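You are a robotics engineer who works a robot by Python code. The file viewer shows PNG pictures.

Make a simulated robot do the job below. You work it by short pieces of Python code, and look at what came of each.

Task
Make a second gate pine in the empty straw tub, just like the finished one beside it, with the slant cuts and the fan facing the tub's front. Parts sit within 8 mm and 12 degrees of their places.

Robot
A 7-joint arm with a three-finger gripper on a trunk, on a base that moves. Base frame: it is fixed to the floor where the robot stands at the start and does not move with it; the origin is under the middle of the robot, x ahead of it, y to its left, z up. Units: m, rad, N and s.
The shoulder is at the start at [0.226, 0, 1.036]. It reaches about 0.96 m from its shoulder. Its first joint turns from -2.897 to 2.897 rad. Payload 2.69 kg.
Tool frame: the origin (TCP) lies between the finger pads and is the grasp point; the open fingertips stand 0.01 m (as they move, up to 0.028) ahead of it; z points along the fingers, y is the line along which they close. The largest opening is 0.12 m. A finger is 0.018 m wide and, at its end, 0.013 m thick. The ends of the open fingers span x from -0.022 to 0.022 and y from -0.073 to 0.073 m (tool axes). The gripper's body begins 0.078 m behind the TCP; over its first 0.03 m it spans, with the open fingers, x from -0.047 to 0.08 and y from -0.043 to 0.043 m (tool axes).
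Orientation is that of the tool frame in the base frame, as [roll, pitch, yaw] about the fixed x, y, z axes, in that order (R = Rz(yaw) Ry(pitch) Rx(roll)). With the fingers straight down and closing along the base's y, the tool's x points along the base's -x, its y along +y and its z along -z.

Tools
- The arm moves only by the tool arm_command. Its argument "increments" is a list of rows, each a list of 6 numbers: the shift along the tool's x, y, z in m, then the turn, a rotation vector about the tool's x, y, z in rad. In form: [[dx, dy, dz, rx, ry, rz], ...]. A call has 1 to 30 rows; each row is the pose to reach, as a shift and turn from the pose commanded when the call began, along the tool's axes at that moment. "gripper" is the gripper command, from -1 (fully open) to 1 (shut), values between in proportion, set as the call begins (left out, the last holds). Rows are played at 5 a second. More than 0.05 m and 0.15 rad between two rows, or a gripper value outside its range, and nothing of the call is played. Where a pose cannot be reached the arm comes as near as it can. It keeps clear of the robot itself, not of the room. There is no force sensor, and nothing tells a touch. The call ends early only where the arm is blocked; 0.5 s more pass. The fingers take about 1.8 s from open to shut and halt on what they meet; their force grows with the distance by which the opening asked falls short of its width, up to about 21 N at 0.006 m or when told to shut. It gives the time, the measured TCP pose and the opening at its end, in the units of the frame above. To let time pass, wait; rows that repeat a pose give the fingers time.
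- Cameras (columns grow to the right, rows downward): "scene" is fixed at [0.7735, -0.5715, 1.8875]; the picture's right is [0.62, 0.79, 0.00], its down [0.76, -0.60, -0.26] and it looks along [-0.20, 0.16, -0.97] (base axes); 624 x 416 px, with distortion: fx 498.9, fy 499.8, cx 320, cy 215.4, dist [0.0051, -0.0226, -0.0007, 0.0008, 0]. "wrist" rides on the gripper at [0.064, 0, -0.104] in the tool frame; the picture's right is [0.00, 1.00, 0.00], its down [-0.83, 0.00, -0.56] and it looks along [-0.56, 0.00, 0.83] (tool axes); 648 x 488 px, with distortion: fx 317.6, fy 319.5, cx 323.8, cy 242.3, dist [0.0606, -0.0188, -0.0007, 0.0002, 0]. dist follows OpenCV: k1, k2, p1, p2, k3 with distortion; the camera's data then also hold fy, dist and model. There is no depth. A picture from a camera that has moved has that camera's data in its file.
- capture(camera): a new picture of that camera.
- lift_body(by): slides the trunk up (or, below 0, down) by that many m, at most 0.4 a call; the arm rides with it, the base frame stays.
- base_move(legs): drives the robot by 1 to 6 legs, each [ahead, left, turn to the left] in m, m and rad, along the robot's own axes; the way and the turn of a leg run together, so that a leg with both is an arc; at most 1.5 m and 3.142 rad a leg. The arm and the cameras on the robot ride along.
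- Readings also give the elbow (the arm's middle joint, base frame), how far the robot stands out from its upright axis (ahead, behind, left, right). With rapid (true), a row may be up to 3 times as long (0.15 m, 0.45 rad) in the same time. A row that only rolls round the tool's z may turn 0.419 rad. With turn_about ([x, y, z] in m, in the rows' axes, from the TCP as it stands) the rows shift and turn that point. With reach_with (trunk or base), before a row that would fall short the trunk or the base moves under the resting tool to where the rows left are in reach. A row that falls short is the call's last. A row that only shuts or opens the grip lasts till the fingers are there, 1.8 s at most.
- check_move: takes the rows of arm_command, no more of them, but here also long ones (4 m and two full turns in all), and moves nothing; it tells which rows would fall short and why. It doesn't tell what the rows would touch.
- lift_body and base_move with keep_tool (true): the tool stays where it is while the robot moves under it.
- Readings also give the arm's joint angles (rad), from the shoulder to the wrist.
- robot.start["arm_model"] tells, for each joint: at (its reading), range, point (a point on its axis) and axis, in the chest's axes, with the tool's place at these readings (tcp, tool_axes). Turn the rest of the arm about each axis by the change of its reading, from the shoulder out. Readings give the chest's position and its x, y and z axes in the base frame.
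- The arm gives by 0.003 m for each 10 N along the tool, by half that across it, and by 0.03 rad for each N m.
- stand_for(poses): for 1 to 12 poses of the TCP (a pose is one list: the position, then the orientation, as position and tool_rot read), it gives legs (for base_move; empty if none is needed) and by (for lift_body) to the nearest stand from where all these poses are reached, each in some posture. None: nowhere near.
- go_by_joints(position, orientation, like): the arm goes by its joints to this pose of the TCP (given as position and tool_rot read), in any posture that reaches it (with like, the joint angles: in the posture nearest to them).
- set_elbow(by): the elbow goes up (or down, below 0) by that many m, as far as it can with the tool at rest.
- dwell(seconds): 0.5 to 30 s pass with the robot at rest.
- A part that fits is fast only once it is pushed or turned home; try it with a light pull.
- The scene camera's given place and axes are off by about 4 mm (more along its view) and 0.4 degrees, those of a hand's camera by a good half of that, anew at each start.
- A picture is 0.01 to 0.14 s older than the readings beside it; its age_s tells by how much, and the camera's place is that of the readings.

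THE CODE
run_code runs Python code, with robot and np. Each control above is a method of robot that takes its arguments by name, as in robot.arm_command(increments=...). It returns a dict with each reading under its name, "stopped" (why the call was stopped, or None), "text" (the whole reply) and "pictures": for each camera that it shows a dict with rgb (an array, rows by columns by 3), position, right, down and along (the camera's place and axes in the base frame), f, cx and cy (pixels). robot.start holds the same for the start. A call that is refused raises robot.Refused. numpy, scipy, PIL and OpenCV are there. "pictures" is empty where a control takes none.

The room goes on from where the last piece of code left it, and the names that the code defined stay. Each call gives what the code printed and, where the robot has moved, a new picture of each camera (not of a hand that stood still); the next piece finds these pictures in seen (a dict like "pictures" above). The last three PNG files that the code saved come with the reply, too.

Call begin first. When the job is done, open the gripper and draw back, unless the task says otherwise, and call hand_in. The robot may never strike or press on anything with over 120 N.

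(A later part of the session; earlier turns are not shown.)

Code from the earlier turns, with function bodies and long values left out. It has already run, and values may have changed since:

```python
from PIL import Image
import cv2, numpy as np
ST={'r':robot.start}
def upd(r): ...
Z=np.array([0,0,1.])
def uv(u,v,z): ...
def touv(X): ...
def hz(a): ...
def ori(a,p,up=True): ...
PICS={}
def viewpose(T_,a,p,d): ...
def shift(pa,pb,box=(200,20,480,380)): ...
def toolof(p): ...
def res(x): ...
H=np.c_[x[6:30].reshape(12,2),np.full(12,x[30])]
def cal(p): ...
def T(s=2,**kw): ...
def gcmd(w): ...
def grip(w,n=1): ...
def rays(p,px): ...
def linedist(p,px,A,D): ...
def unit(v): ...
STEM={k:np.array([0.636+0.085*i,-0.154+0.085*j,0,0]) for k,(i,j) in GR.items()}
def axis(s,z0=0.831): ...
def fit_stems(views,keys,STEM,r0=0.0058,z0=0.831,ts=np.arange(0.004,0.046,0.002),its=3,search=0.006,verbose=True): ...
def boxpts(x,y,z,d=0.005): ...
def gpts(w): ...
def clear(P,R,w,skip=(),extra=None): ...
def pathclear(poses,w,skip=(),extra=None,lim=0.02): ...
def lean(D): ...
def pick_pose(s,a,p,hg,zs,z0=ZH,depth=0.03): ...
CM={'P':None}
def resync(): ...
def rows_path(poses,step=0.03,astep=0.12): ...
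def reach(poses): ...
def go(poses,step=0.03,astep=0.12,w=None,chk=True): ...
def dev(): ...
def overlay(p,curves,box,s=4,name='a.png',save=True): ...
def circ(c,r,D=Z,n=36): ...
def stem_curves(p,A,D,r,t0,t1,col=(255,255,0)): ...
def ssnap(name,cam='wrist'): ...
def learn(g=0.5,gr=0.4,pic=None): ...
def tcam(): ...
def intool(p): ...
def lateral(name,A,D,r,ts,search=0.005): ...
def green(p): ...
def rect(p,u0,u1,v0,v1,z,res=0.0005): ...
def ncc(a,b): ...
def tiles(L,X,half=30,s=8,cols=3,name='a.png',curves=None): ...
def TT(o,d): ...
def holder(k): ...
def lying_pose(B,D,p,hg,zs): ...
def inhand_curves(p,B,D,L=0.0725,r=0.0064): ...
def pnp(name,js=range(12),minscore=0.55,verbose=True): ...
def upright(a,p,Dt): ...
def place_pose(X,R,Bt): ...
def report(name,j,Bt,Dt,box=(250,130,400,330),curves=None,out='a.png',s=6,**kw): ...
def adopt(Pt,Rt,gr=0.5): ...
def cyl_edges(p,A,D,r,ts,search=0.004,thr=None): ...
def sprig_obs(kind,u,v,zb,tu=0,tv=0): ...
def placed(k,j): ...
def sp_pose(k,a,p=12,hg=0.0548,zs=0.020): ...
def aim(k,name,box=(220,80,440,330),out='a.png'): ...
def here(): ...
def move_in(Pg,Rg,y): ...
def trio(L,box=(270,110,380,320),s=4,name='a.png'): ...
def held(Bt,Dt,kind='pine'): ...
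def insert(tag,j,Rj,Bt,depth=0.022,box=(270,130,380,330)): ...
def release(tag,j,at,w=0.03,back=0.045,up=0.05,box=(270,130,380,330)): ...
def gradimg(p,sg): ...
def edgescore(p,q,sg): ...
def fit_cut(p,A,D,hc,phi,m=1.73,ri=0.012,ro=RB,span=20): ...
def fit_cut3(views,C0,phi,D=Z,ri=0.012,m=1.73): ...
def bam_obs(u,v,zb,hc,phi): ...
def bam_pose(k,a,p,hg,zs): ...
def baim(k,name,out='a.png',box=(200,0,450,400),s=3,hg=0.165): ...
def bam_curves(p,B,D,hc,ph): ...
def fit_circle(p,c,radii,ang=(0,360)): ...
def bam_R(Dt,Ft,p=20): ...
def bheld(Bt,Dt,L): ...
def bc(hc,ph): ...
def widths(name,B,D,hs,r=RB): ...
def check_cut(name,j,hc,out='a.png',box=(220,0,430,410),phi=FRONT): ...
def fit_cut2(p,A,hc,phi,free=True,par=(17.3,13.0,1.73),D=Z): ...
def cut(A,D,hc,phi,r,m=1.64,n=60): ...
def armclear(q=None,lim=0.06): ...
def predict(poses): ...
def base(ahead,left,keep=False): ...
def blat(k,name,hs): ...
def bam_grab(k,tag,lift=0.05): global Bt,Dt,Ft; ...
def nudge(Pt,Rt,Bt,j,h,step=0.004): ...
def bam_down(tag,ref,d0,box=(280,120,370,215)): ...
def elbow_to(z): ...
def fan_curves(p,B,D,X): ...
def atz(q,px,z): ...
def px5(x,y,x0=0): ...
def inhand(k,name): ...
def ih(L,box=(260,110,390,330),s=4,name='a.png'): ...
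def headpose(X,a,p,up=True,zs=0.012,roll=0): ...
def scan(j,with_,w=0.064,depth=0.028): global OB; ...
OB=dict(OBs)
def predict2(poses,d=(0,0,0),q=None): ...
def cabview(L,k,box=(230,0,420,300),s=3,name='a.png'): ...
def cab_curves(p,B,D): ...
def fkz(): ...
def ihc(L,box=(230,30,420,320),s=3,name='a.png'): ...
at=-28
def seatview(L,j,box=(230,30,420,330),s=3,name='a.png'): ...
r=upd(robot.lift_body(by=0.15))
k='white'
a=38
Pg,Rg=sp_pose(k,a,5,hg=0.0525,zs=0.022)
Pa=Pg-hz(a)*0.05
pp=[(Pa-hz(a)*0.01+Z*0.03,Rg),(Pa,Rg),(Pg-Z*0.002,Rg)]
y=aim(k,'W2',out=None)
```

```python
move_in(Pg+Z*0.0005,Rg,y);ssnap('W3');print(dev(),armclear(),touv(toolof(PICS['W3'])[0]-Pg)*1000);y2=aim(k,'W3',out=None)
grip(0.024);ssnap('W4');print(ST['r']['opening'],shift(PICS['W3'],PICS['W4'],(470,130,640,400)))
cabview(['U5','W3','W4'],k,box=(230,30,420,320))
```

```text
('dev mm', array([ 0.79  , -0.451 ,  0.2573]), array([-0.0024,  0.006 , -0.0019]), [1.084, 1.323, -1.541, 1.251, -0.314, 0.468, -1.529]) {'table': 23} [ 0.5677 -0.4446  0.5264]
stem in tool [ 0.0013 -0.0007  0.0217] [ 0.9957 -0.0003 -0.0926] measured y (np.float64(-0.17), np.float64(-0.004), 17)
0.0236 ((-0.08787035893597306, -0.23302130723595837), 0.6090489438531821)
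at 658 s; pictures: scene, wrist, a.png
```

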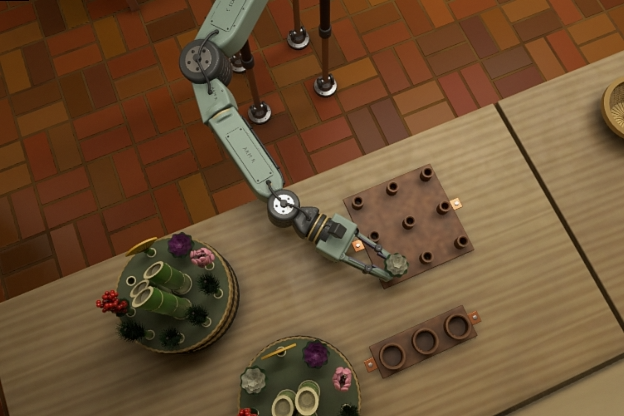

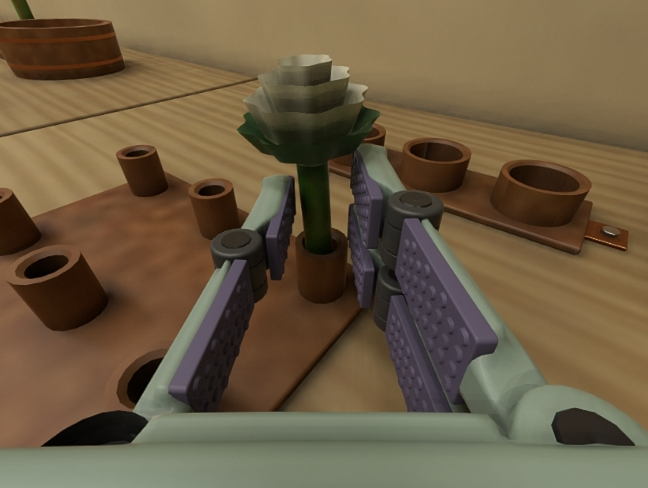

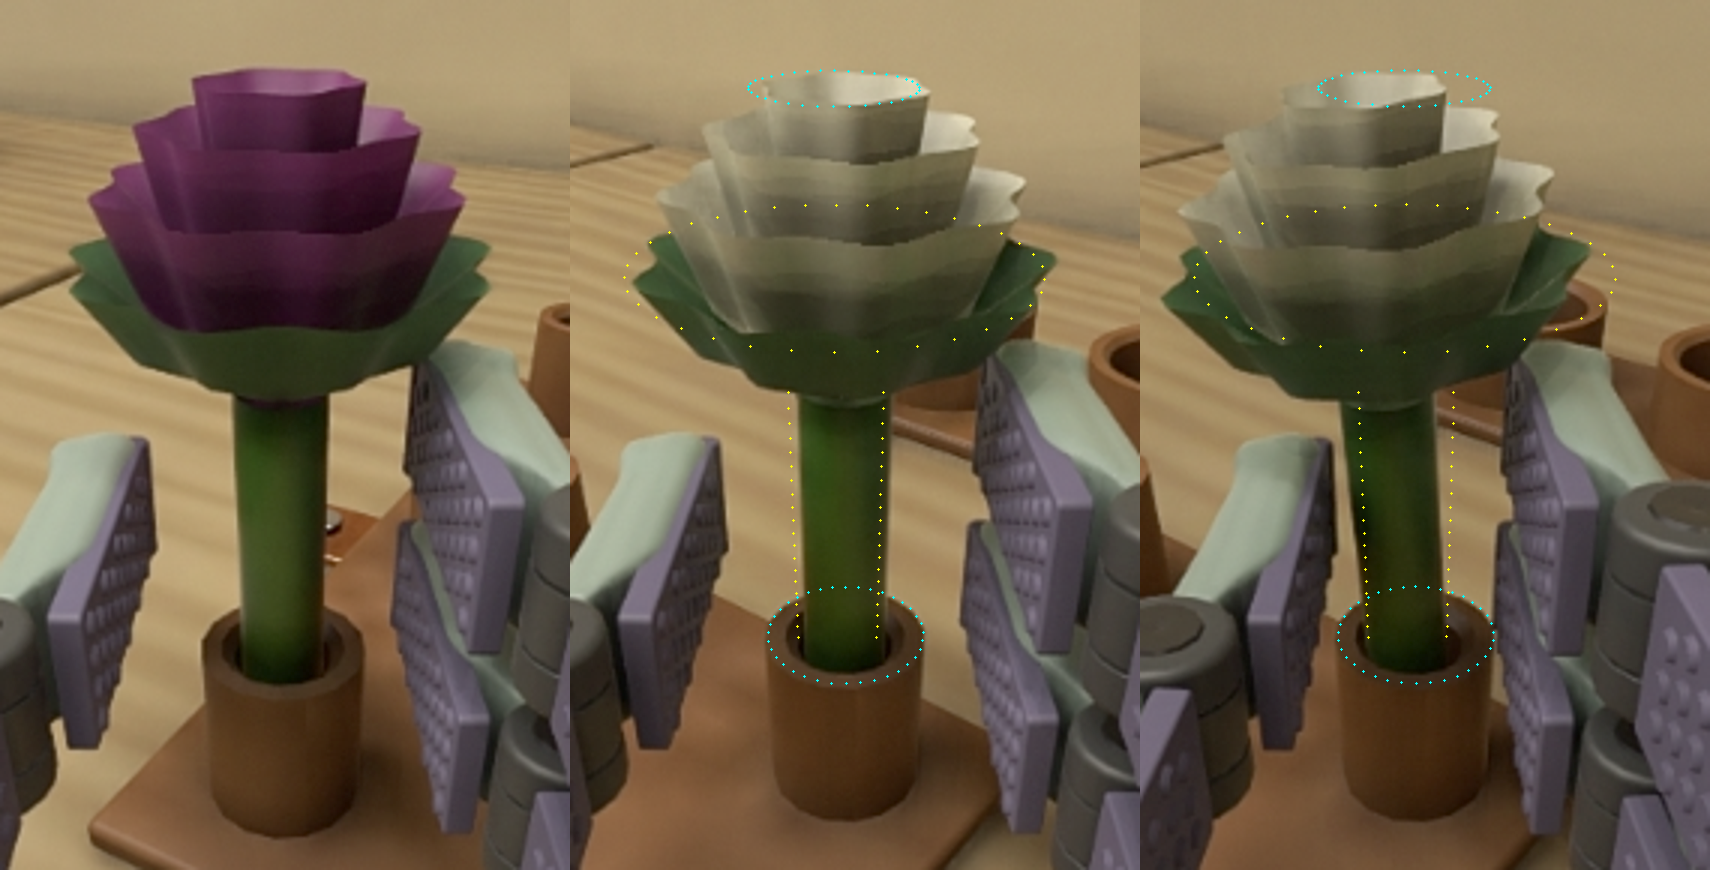

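```python
grip(0.0195);ssnap('W5')
go((CM['P']-Z*0.0015,CM['R']));ssnap('W6');print(dev()[1],shift(PICS['W5'],PICS['W6'],(10,130,190,340)))
go((CM['P']-Z*0.0012,CM['R']));ssnap('W7');print(dev()[1],shift(PICS['W6'],PICS['W7'],(10,130,190,340)))
grip(0.0);ssnap('W8');print(ST['r']['opening'],dev(),touv(toolof(PICS['W8'])[0]-Pg)*1000)
cabview(['W6','W7','W8'],k,box=(230,30,420,320))
```

```text
[ 1.1316 -0.5666 -0.0427] ((-0.6511933690908336, -1.3702131430261346), 0.9525268811747861)
[-1.5162 -0.3443  1.5573] ((0.9296922699747654, -1.571812241271303), 1.012854231728448)
0.0129 ('dev mm', array([-1.5162, -0.3443,  1.5573]), array([-0.0017,  0.0041, -0.0009]), [1.086, 1.311, -1.536, 1.251, -0.318, 0.468, -1.541]) [ 0.561  -0.7483 -0.3626]
at 662 s; pictures: scene, wrist, a.png
```

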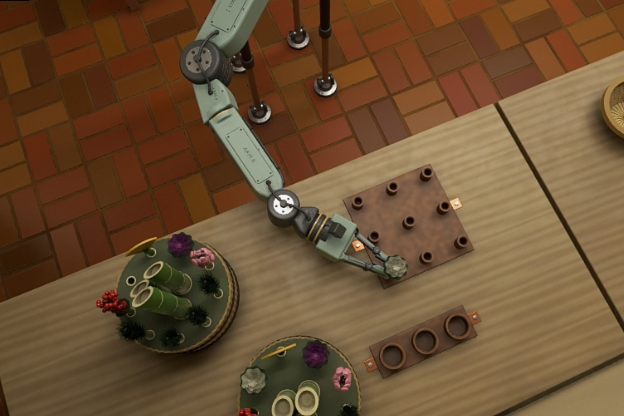

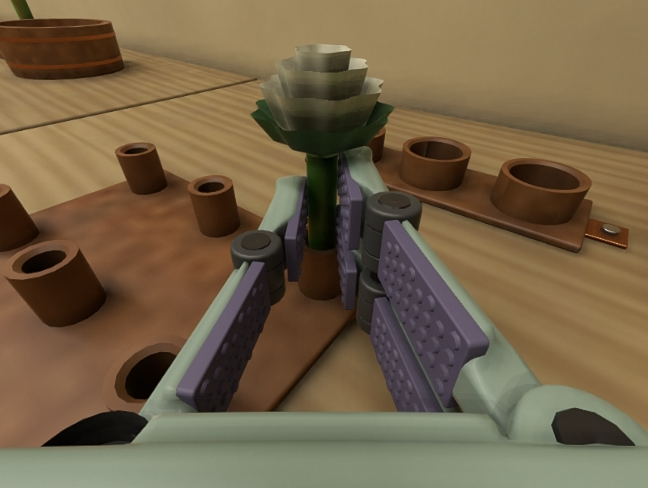

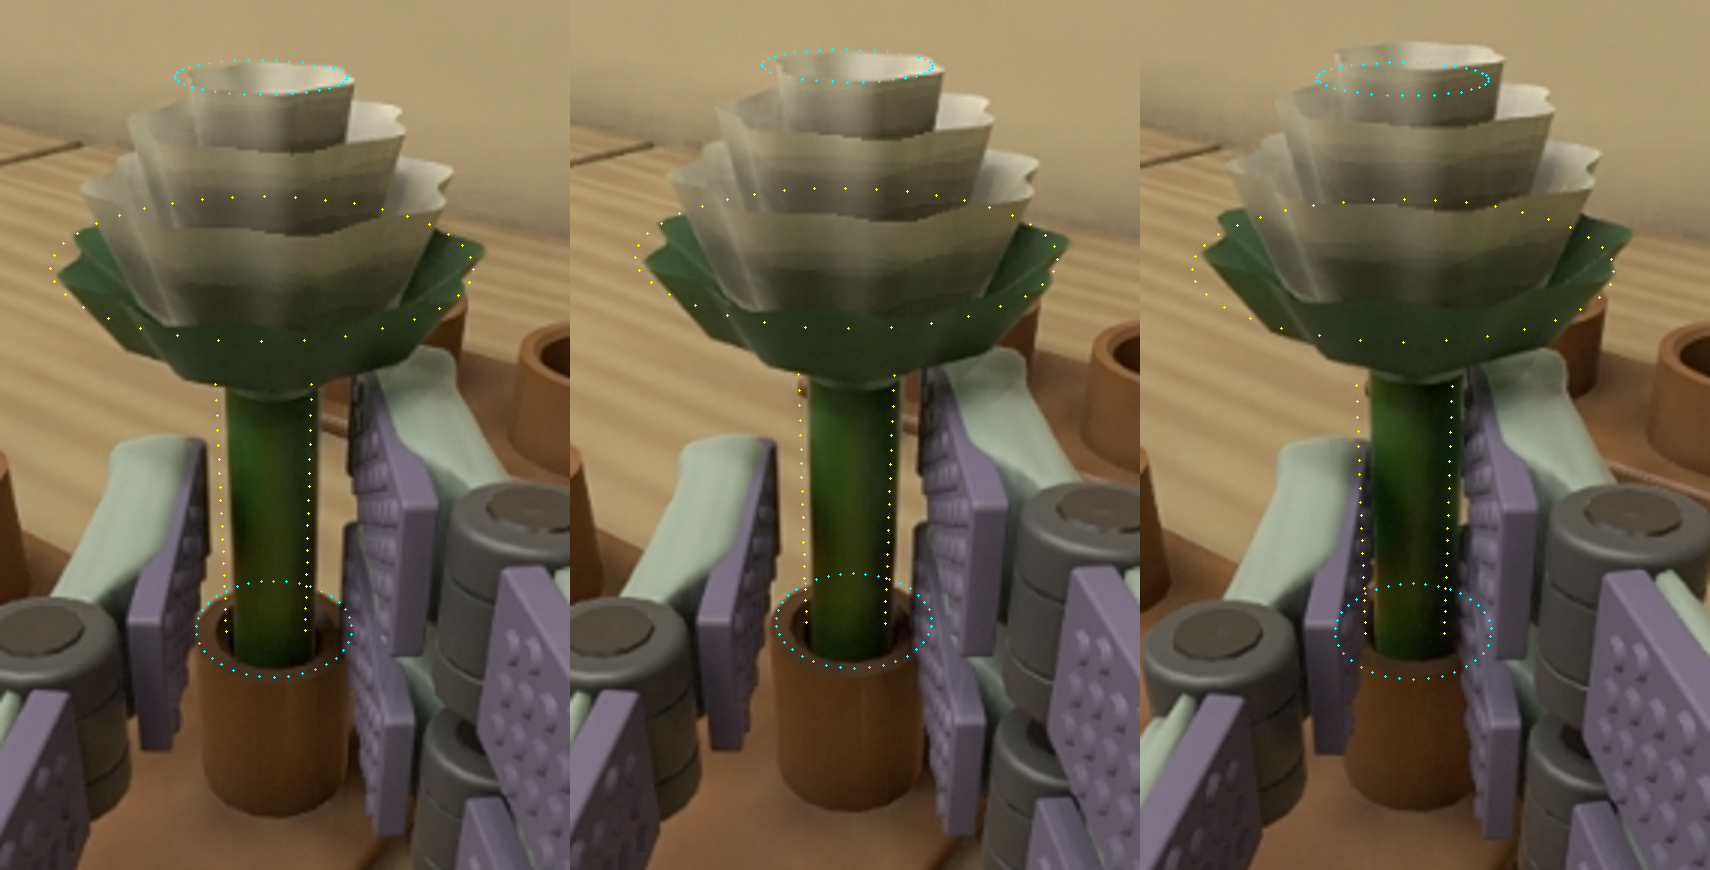

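```python
Pt,Rt=toolof(PICS['W7']);A_,D_=axis(STEM[k]);Bt=Rt.T@(A_-D_*0.0242-Pt);Dt=Rt.T@D_;print(Bt,Dt)
Bt[1]=0.0006;Dt[1]=0;Dt=unit(Dt);Bt=Bt+Dt*0.001
go((CM['P']+Z*0.014,CM['R']),step=0.003);upd(robot.dwell(seconds=1.0));ssnap('W9');print(ST['r']['opening'])
go((CM['P']+Z*0.012,CM['R']),step=0.003);upd(robot.dwell(seconds=1.0));ssnap('W10');print(ST['r']['opening'])
ihc(['W8','W9','W10'])
```

```text
[-0.0508  0.0006  0.0279] [ 0.9958  0.0009 -0.0912]
0.0129
0.0129
at 668 s; pictures: scene, wrist, a.png
```

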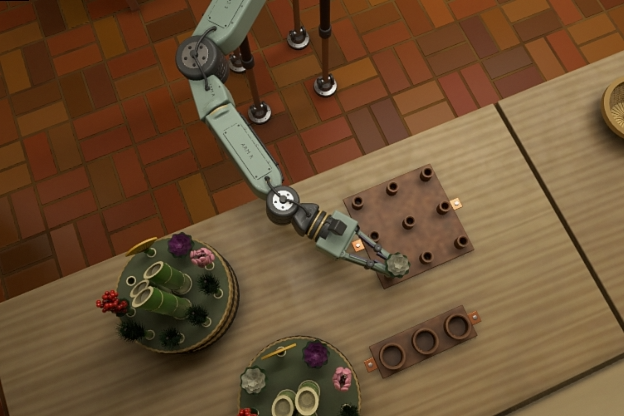

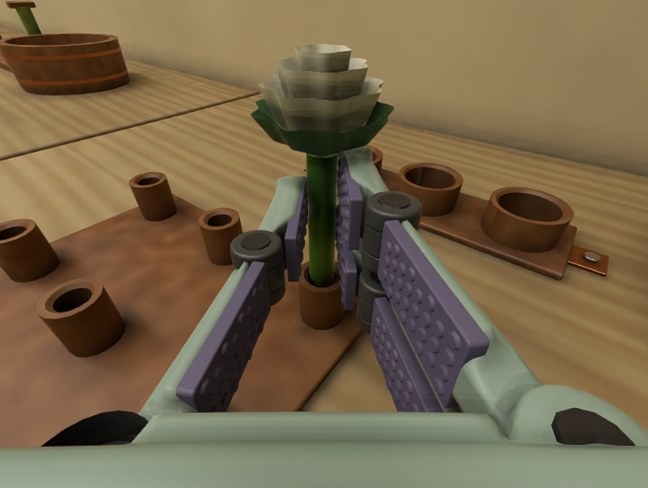

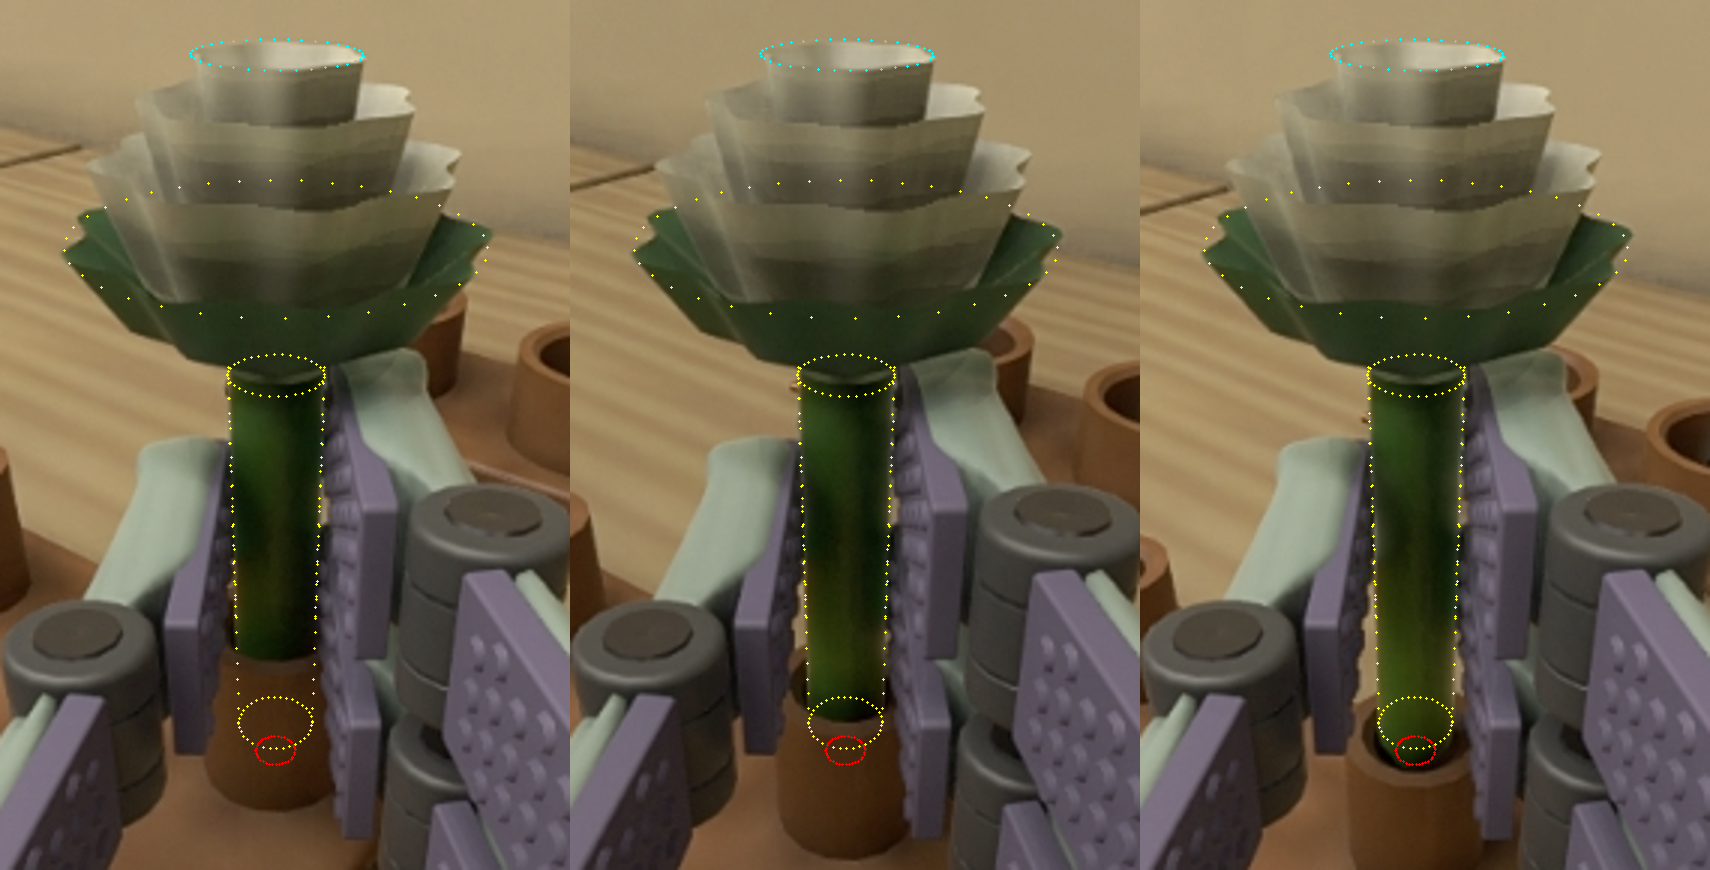

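```python
go((CM['P']+Z*0.03,CM['R']),step=0.006);upd(robot.dwell(seconds=0.5));ssnap('W11');print(ST['r']['opening'])
OB.pop('white');ex=held(Bt,Dt,'white');j=8
for at in (30,40,50,60,70):
    Rj=upright(at,5,Dt);Ph=place_pose(H[j]+Z*0.015,Rj,Bt);P2=place_pose(H[j]-Z*0.024,Rj,Bt)
    print(at,pathclear([(Ph[0]-hz(at)*0.06+Z*0.02,Rj),Ph,P2],0.013,extra=ex[ex[:,0]>0],lim=0.03),pathclear([P2,(P2[0]-hz(at)*0.055,Rj),(P2[0]-hz(at)*0.08+Z*0.05,Rj)],0.028,lim=0.03))
path=[(CM['P']+Z*0.05-hz(38)*0.03,CM['R']),(uv(0.62,-0.22,1.03),upright(38,5,Dt)),(uv(0.50,-0.30,1.04),upright(38,5,Dt))]
print(pathclear([here()]+path+[(uv(0.50,-0.65,1.04),upright(38,5,Dt))],0.013,extra=ex,lim=0.06));predict2(path);print(reach(path))
ihc(['W10','W11'],box=(260,130,390,330),s=5)
```

```text
0.0129
30 {'tub': 3.6, 't0': 7.3, 't7': 11.2, 't11': 22.8} {'tub': 3.6, 't0': 12.8, 't7': 17.7}
40 {'tub': 3.6, 't0': 9.9, 't7': 10.4, 't11': 22.1} {'tub': 3.6, 't0': 14.7, 't7': 14.8}
50 {'tub': 3.6, 't0': 7.3, 't7': 11.1, 't11': 22.9} {'tub': 3.6, 't7': 13.1, 't0': 15.7}
60 {'tub': 3.6, 't0': 7.3, 't7': 11.2, 't11': 22.8} {'tub': 3.6, 't7': 12.7, 't0': 15.9}
70 {'tub': 3.6, 't0': 9.9, 't7': 10.4, 't11': 22.1} {'tub': 3.6, 't7': 13.0, 't0': 16.4}
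{'holders': 26.1, 't0': 58.2}
   [ 1.18  1.52 -1.55  1.38 -0.25  0.45 -1.39] 0.0 el [ 0.22 -0.38  0.98] wr [ 0.58 -0.33  0.98]
   [ 1.59  1.67 -1.5   1.81 -0.2   0.44 -1.27] 0.0 el [ 0.08 -0.42  1.03] wr [ 0.44 -0.36  1.05]
   [ 1.93  1.63 -1.44  1.9  -0.17  0.68 -1.29] 0.0 el [-0.04 -0.41  1.02] wr [ 0.32 -0.44  1.06]
(True, 'every row is in reach')
at 670 s; pictures: scene, wrist, a.png
```

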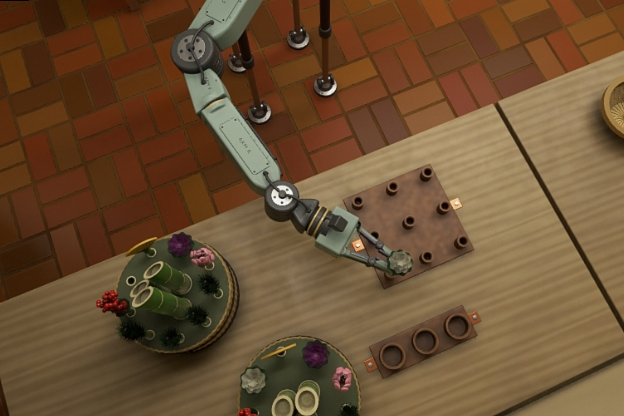

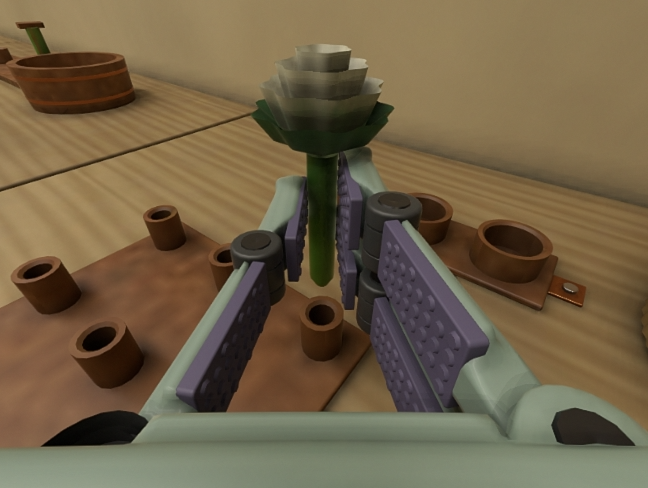

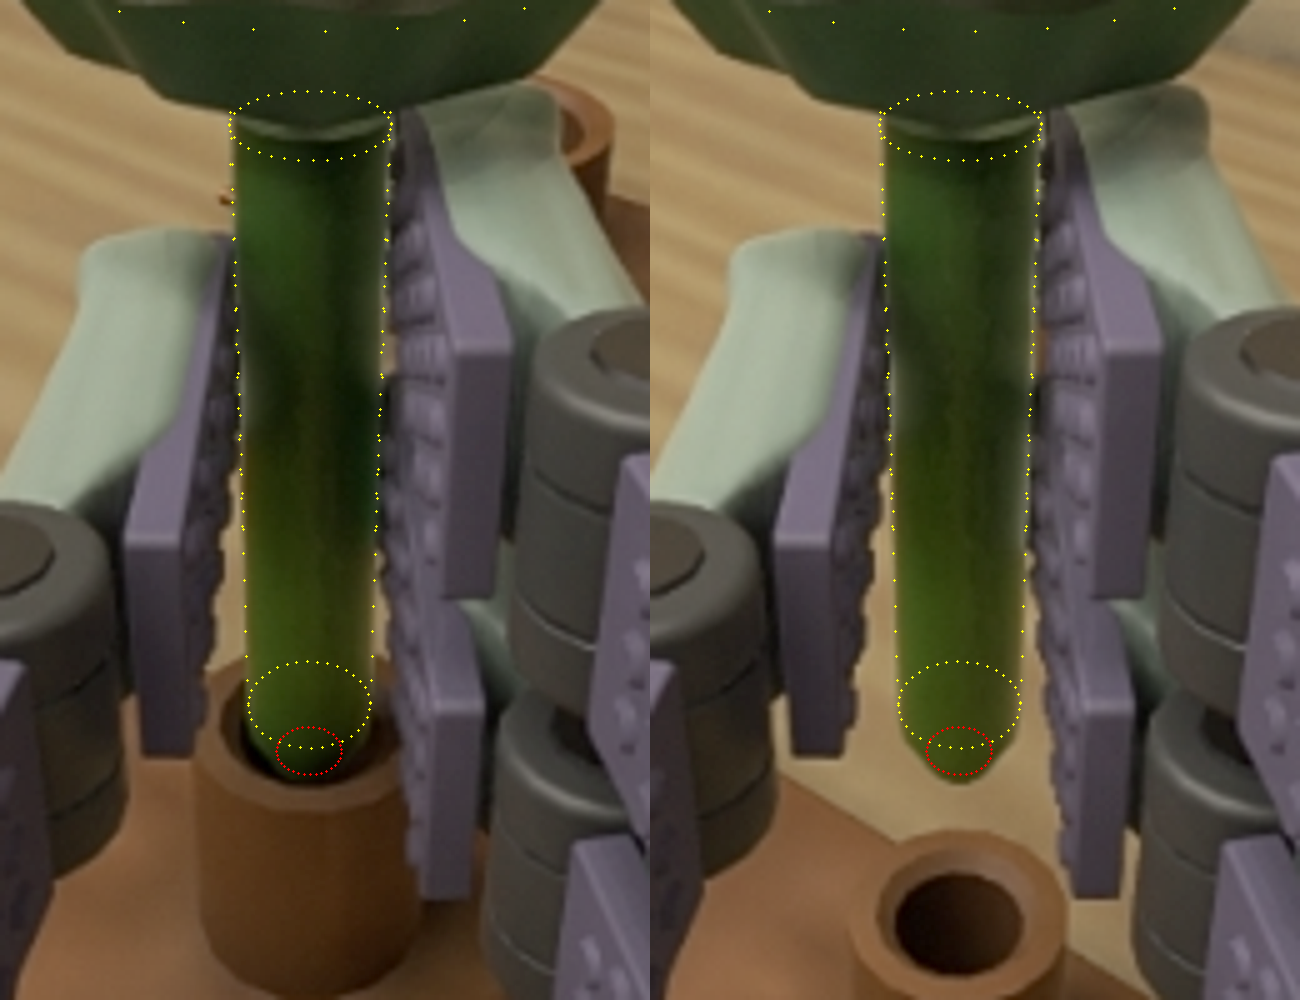

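```python
Bt=Bt+np.array([0,0,-0.0012]);Dt=unit(np.array([1,0,-0.08]))
go(path[:1],step=0.012,astep=0.05)
go(path[1:3],step=0.018,astep=0.06)
base(0.0,-0.33);ssnap('W12');ihc(['W11','W12']);print(ST['r']['opening'])
at=45;Rj=upright(at,5,Dt);Ph=place_pose(H[j]+Z*0.015,Rj,Bt)
path=[(uv(0.52,-0.72,1.02),upright(42,5,Dt)),(Ph[0]-hz(at)*0.04+Z*0.008,Rj),Ph]
c=pathclear([here()]+path,0.013,extra=ex,lim=0.04);print(c);predict2(path+[place_pose(H[j]-Z*0.024,Rj,Bt)]);print(reach(path))
```

```text
base [-0.1762 -0.3957  0.    ] -0.231 tcp [ 0.5092 -0.627   1.0399] [1.925, 1.618, -1.443, 1.897, -0.197, 0.689, -1.285] [-0.0327 -0.7407  1.0247]
0.0129
{'t7': 10.4, 't0': 13.0, 'tub': 14.8, 't11': 22.0}
   [ 1.81  1.55 -1.45  1.51 -0.19  1.02 -1.38] 0.0 el [ 0.01 -0.75  1.  ] wr [ 0.35 -0.88  1.04]
   [ 1.64  1.51 -1.49  1.42 -0.22  0.99 -1.43] 0.0 el [ 0.07 -0.75  0.98] wr [ 0.42 -0.85  1.  ]
   [ 1.58  1.5  -1.5   1.44 -0.23  0.91 -1.43] 0.0 el [ 0.09 -0.75  0.98] wr [ 0.45 -0.82  1.  ]
   [ 1.58  1.44 -1.53  1.43 -0.25  0.91 -1.48] 0.0 el [ 0.09 -0.74  0.96] wr [ 0.45 -0.82  0.96]
(True, 'every row is in reach')
at 681 s; pictures: scene, wrist, a.png
```

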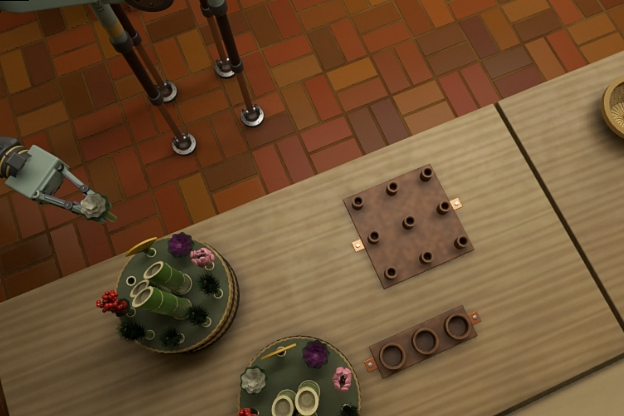

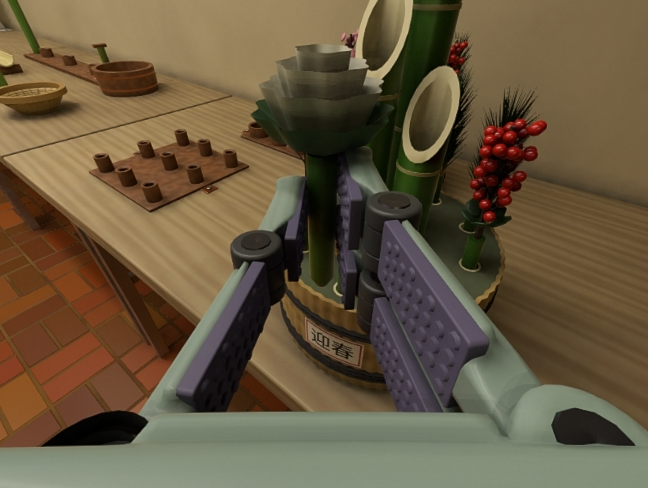

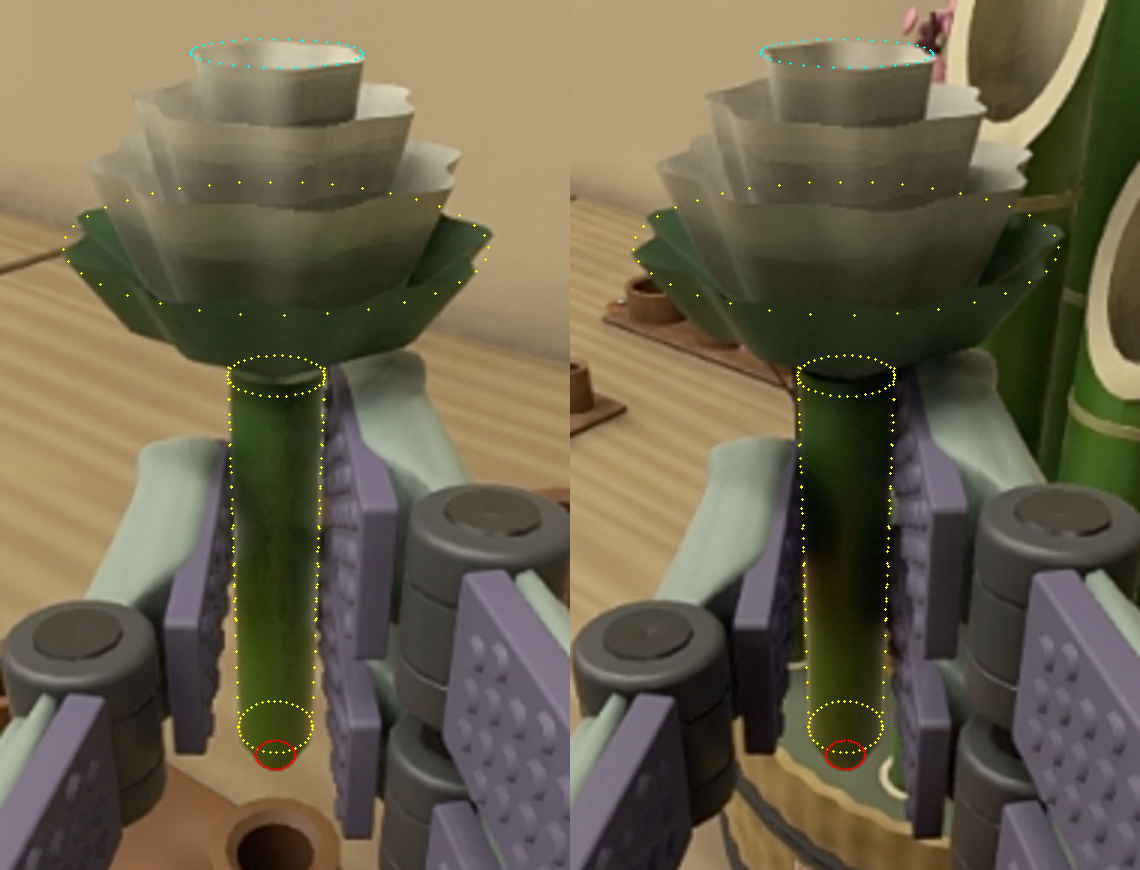

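```python
go(path[:2],step=0.015,astep=0.06);ssnap('W13');print(dev(),ST['r']['opening'],armclear());learn(pic='W13')
go(Ph,step=0.007);ssnap('W14');print(dev(),armclear())
Pt,Rt=report('W14',j,Bt,Dt,s=5,box=(250,140,400,340))
```

```text
('dev mm', array([ 2.771 , -0.5617,  0.5114]), array([-0.0001, -0.0024, -0.0011]), [1.634, 1.487, -1.484, 1.421, -0.241, 0.984, -1.431]) 0.0129 {}
('dev mm', array([ 0.3595,  0.5522, -0.6886]), array([-0.0009, -0.0005, -0.0042]), [1.581, 1.473, -1.491, 1.447, -0.262, 0.906, -1.424]) {}
pnp [8] d [-0.2851  1.2698  0.5157] [ 0.0007 -0.0001  0.0002] rms px 0.010654236088411767
tip-hole mm [-0.6727  1.5113 15.8193] tilt [-0.002  -0.0004]
at 687 s; pictures: scene, wrist, a.png
```

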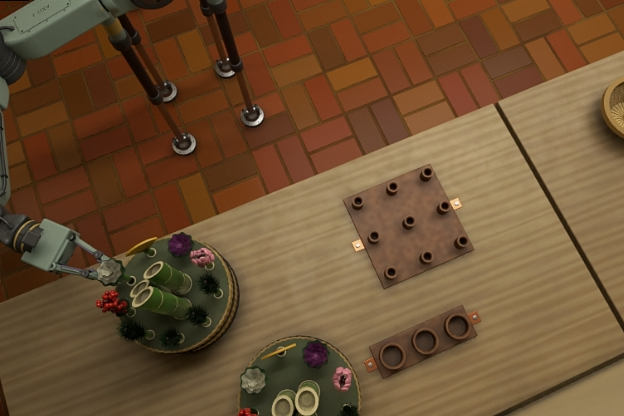

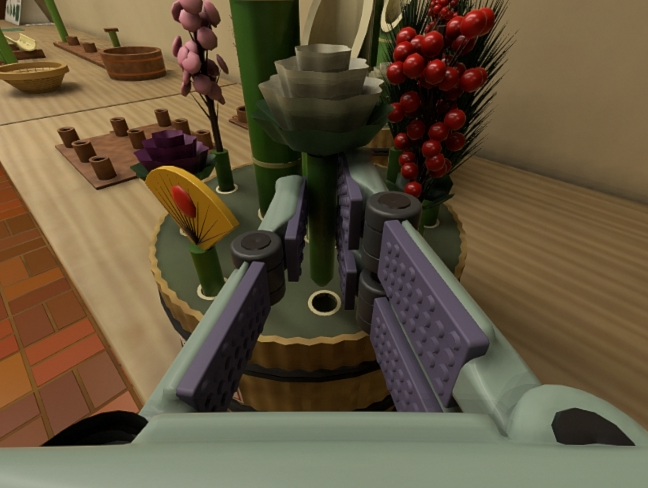

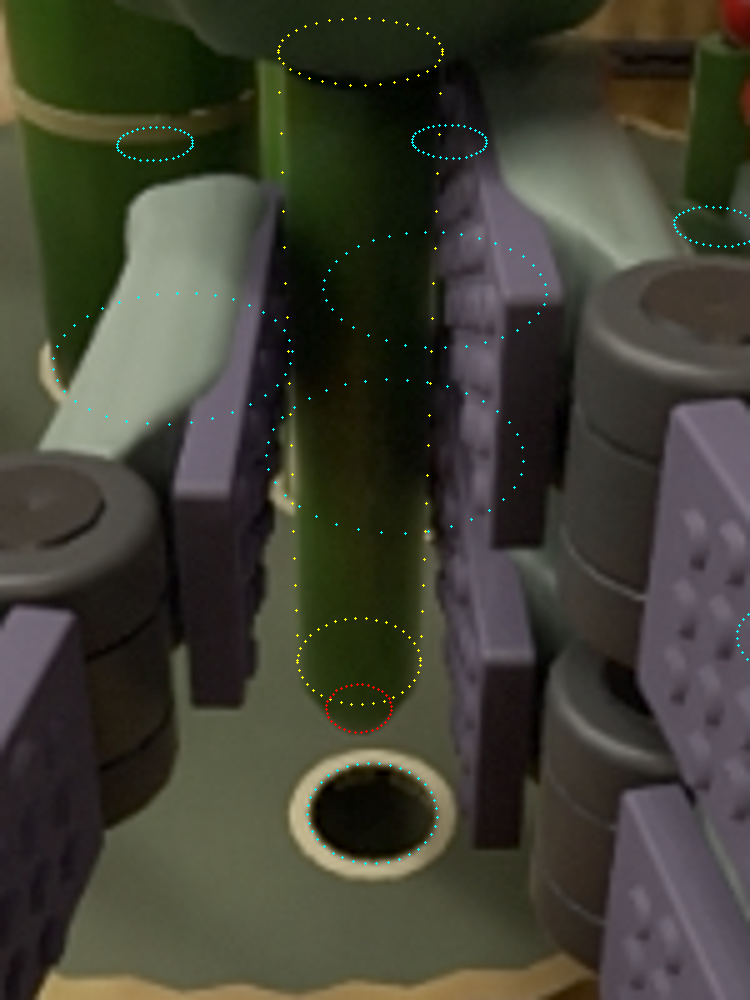

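```python
insert('W',j,Rj,Bt,depth=0.024);ihc(['W14','Wi1','Wi2'],box=(230,30,420,330))
```

```text
('dev mm', array([ 0.6979, -2.256 , -1.0886]), array([0.0027, 0.0026, 0.0008]), [1.574, 1.407, -1.515, 1.419, -0.293, 0.927, -1.47]) 0.0129
at 691 s; pictures: scene, wrist, a.png
```

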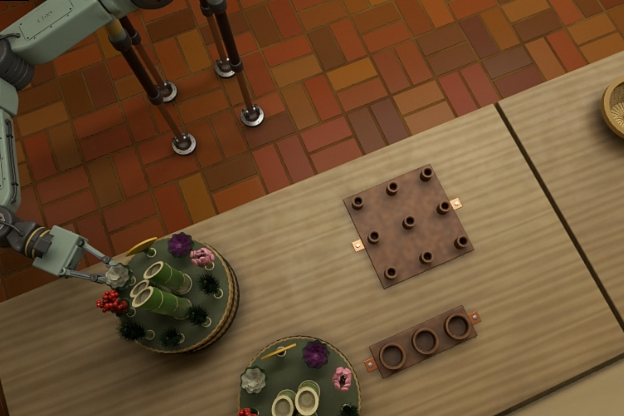

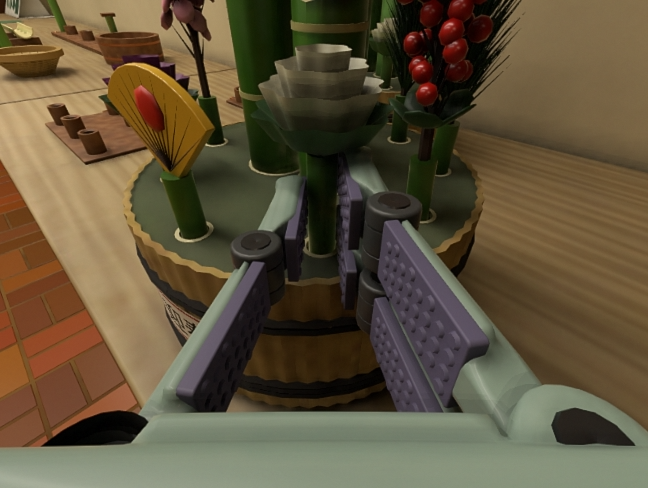

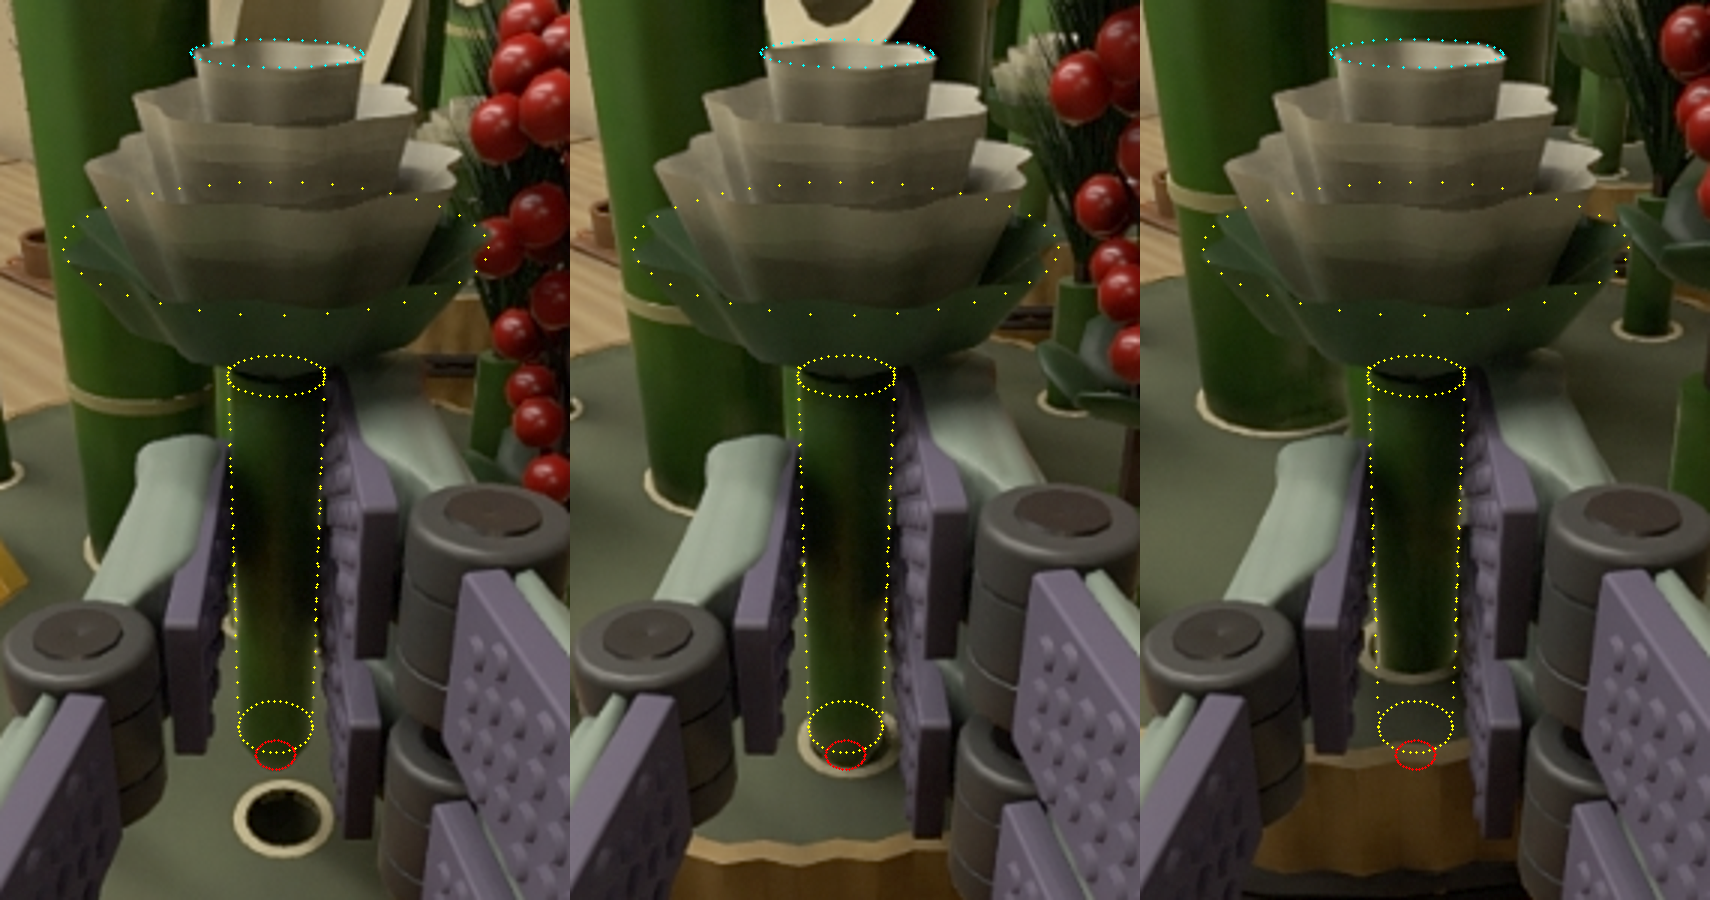

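```python
grip(0.028);ssnap('Wi3');R=CM['R']
go((CM['P']-hz(at)*0.02,R),step=0.003);ssnap('Wi4')
go((CM['P']-hz(at)*0.035,R),step=0.005);ssnap('Wi5')
seatview(['Wi3','Wi4','Wi5'],j);placed('white',8)
```

```text
no rings
no rings
no rings
at 696 s; pictures: scene, wrist, a.png
```

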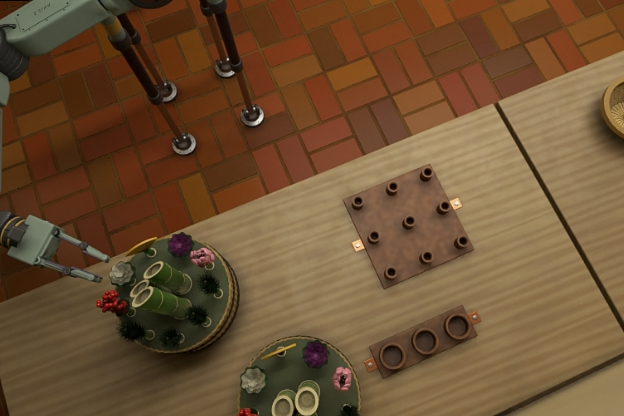

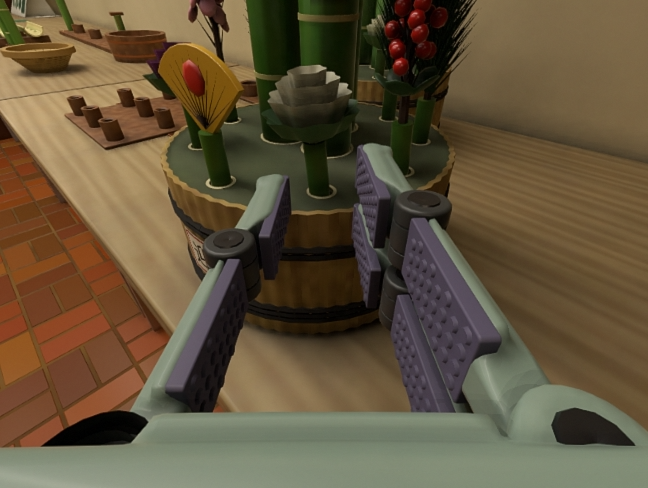

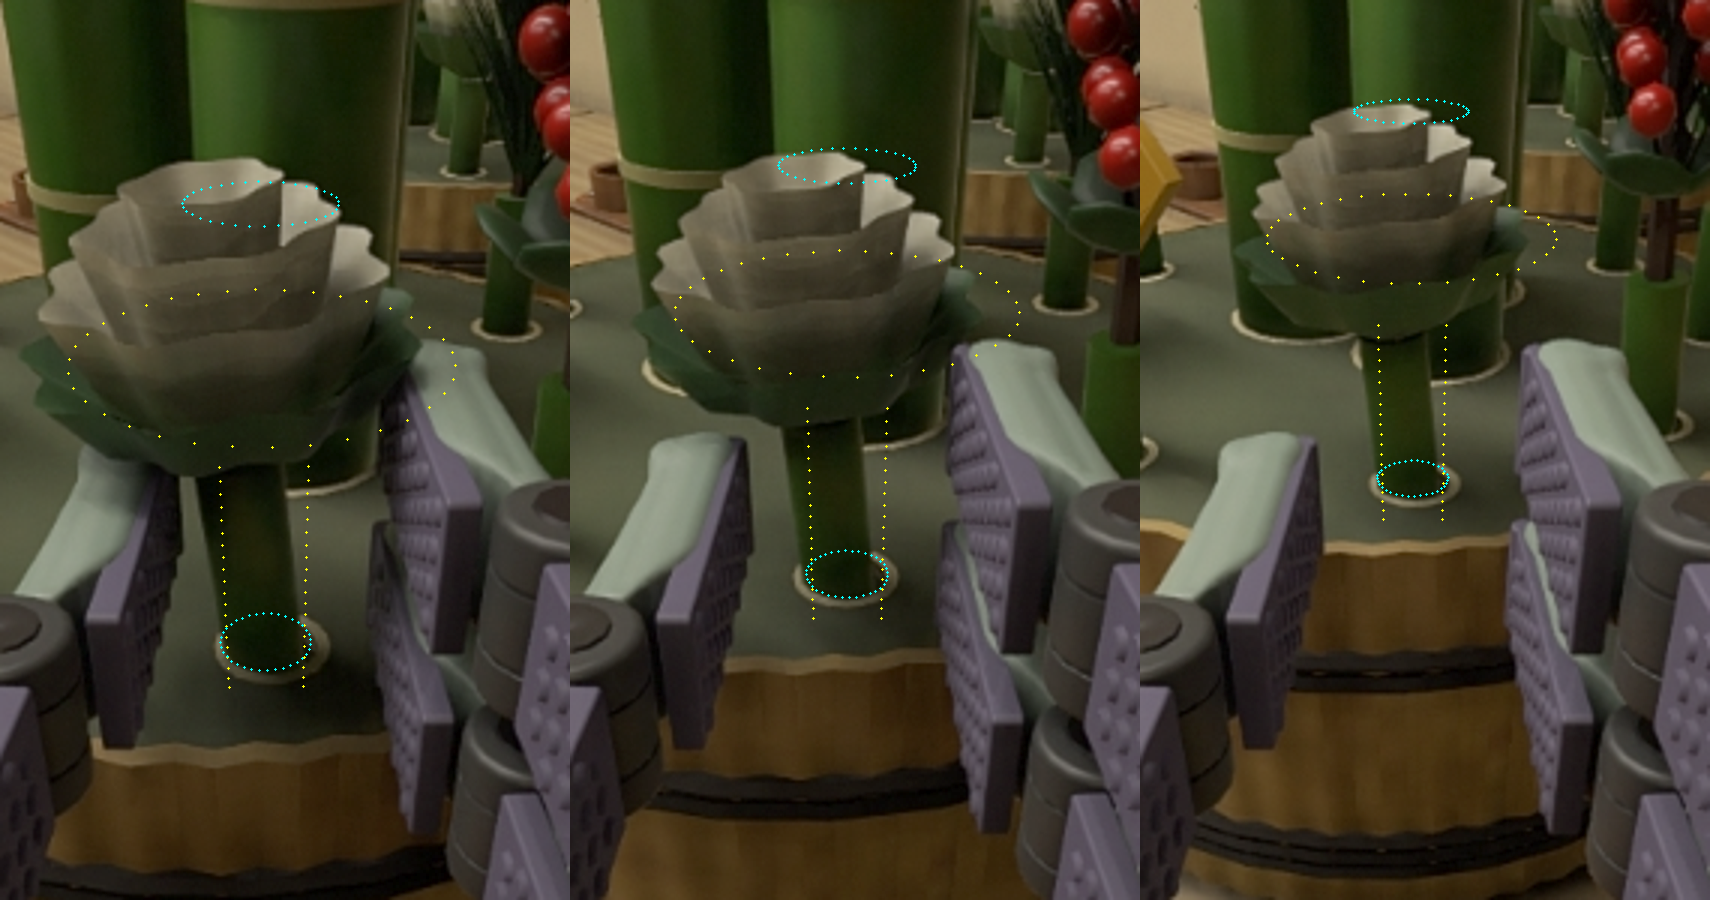

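```python
go([(CM['P']-hz(at)*0.04+Z*0.03,CM['R'])],step=0.02)
C0=H[:9].mean(0);print(touv(C0))
TC=uv(0.688,-0.573,0.99)
v1=viewpose(TC+Z*0.0-hz(0)*0,8.7,5,0.36)
print(touv(v1[0]))
v1=(uv(0.47,-0.606,1.00),ori(8.7,-4))
path=[(uv(0.48,-0.68,1.03),ori(25,8)),(uv(0.45,-0.61,1.02),ori(8.7,5))]
print(pathclear([here()]+path,0.028,lim=0.06));predict2(path);print(reach(path))
```

```text
[ 0.6844 -0.5738  0.9113]
[ 0.5074 -0.6006  1.1425]
{}
   [ 2.09  1.64 -1.48  1.99 -0.28  0.54 -1.21] 0.0 el [-0.09 -0.72  1.04] wr [ 0.27 -0.78  1.06]
   [ 2.26  1.75 -1.53  2.46 -0.27 -0.07 -1.15] 0.0 el [-0.14 -0.69  1.08] wr [ 0.22 -0.65  1.04]
(True, 'every row is in reach')
at 697 s; pictures: scene, wrist
```

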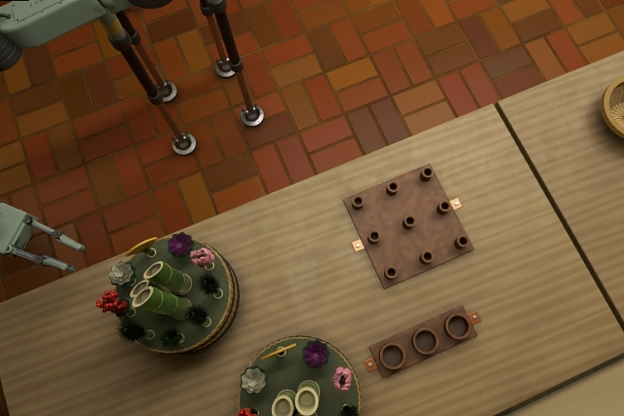

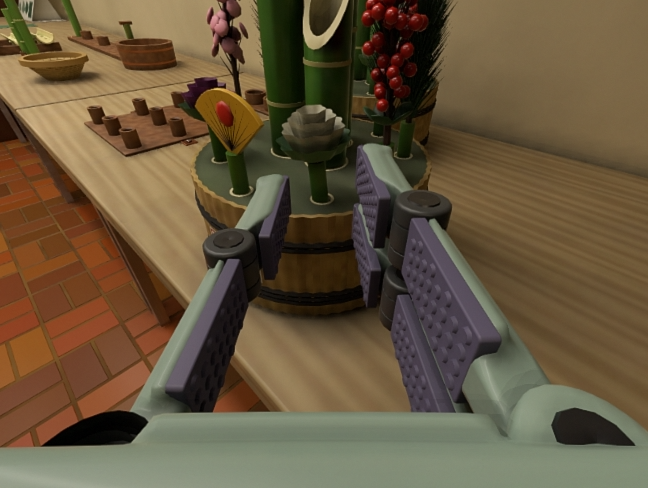

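```python
path=[(uv(0.50,-0.68,1.06),ori(32,8)),(uv(0.50,-0.615,1.13),ori(15,14))]
print(pathclear([here()]+path,0.12,lim=0.06));predict2(path)
go(path[:1],step=0.03,astep=0.1);go(path[1:],step=0.025,astep=0.08,w=0.12);upd(robot.dwell(seconds=1.5));ssnap('Z1');print(dev())
Image.fromarray(PICS['Z1']['rgb']).resize((1620,1220),Image.LANCZOS).save('a.png')
```

```text
{}
   [ 1.98  1.65 -1.42  1.84 -0.25  0.7  -1.21] 0.0 el [-0.05 -0.73  1.05] wr [ 0.3  -0.8   1.09]
   [ 2.16  2.09 -1.31  2.14 -0.15  0.25 -0.89] 0.0 el [-0.08 -0.67  1.2 ] wr [ 0.28 -0.67  1.19]
('dev mm', array([ 0.7124, -0.6851, -1.8   ]), array([0.0011, 0.0075, 0.0065]), [2.046, 1.831, -1.171, 2.119, -0.97, 0.445, -0.166])
at 703 s; pictures: scene, wrist, a.png
```

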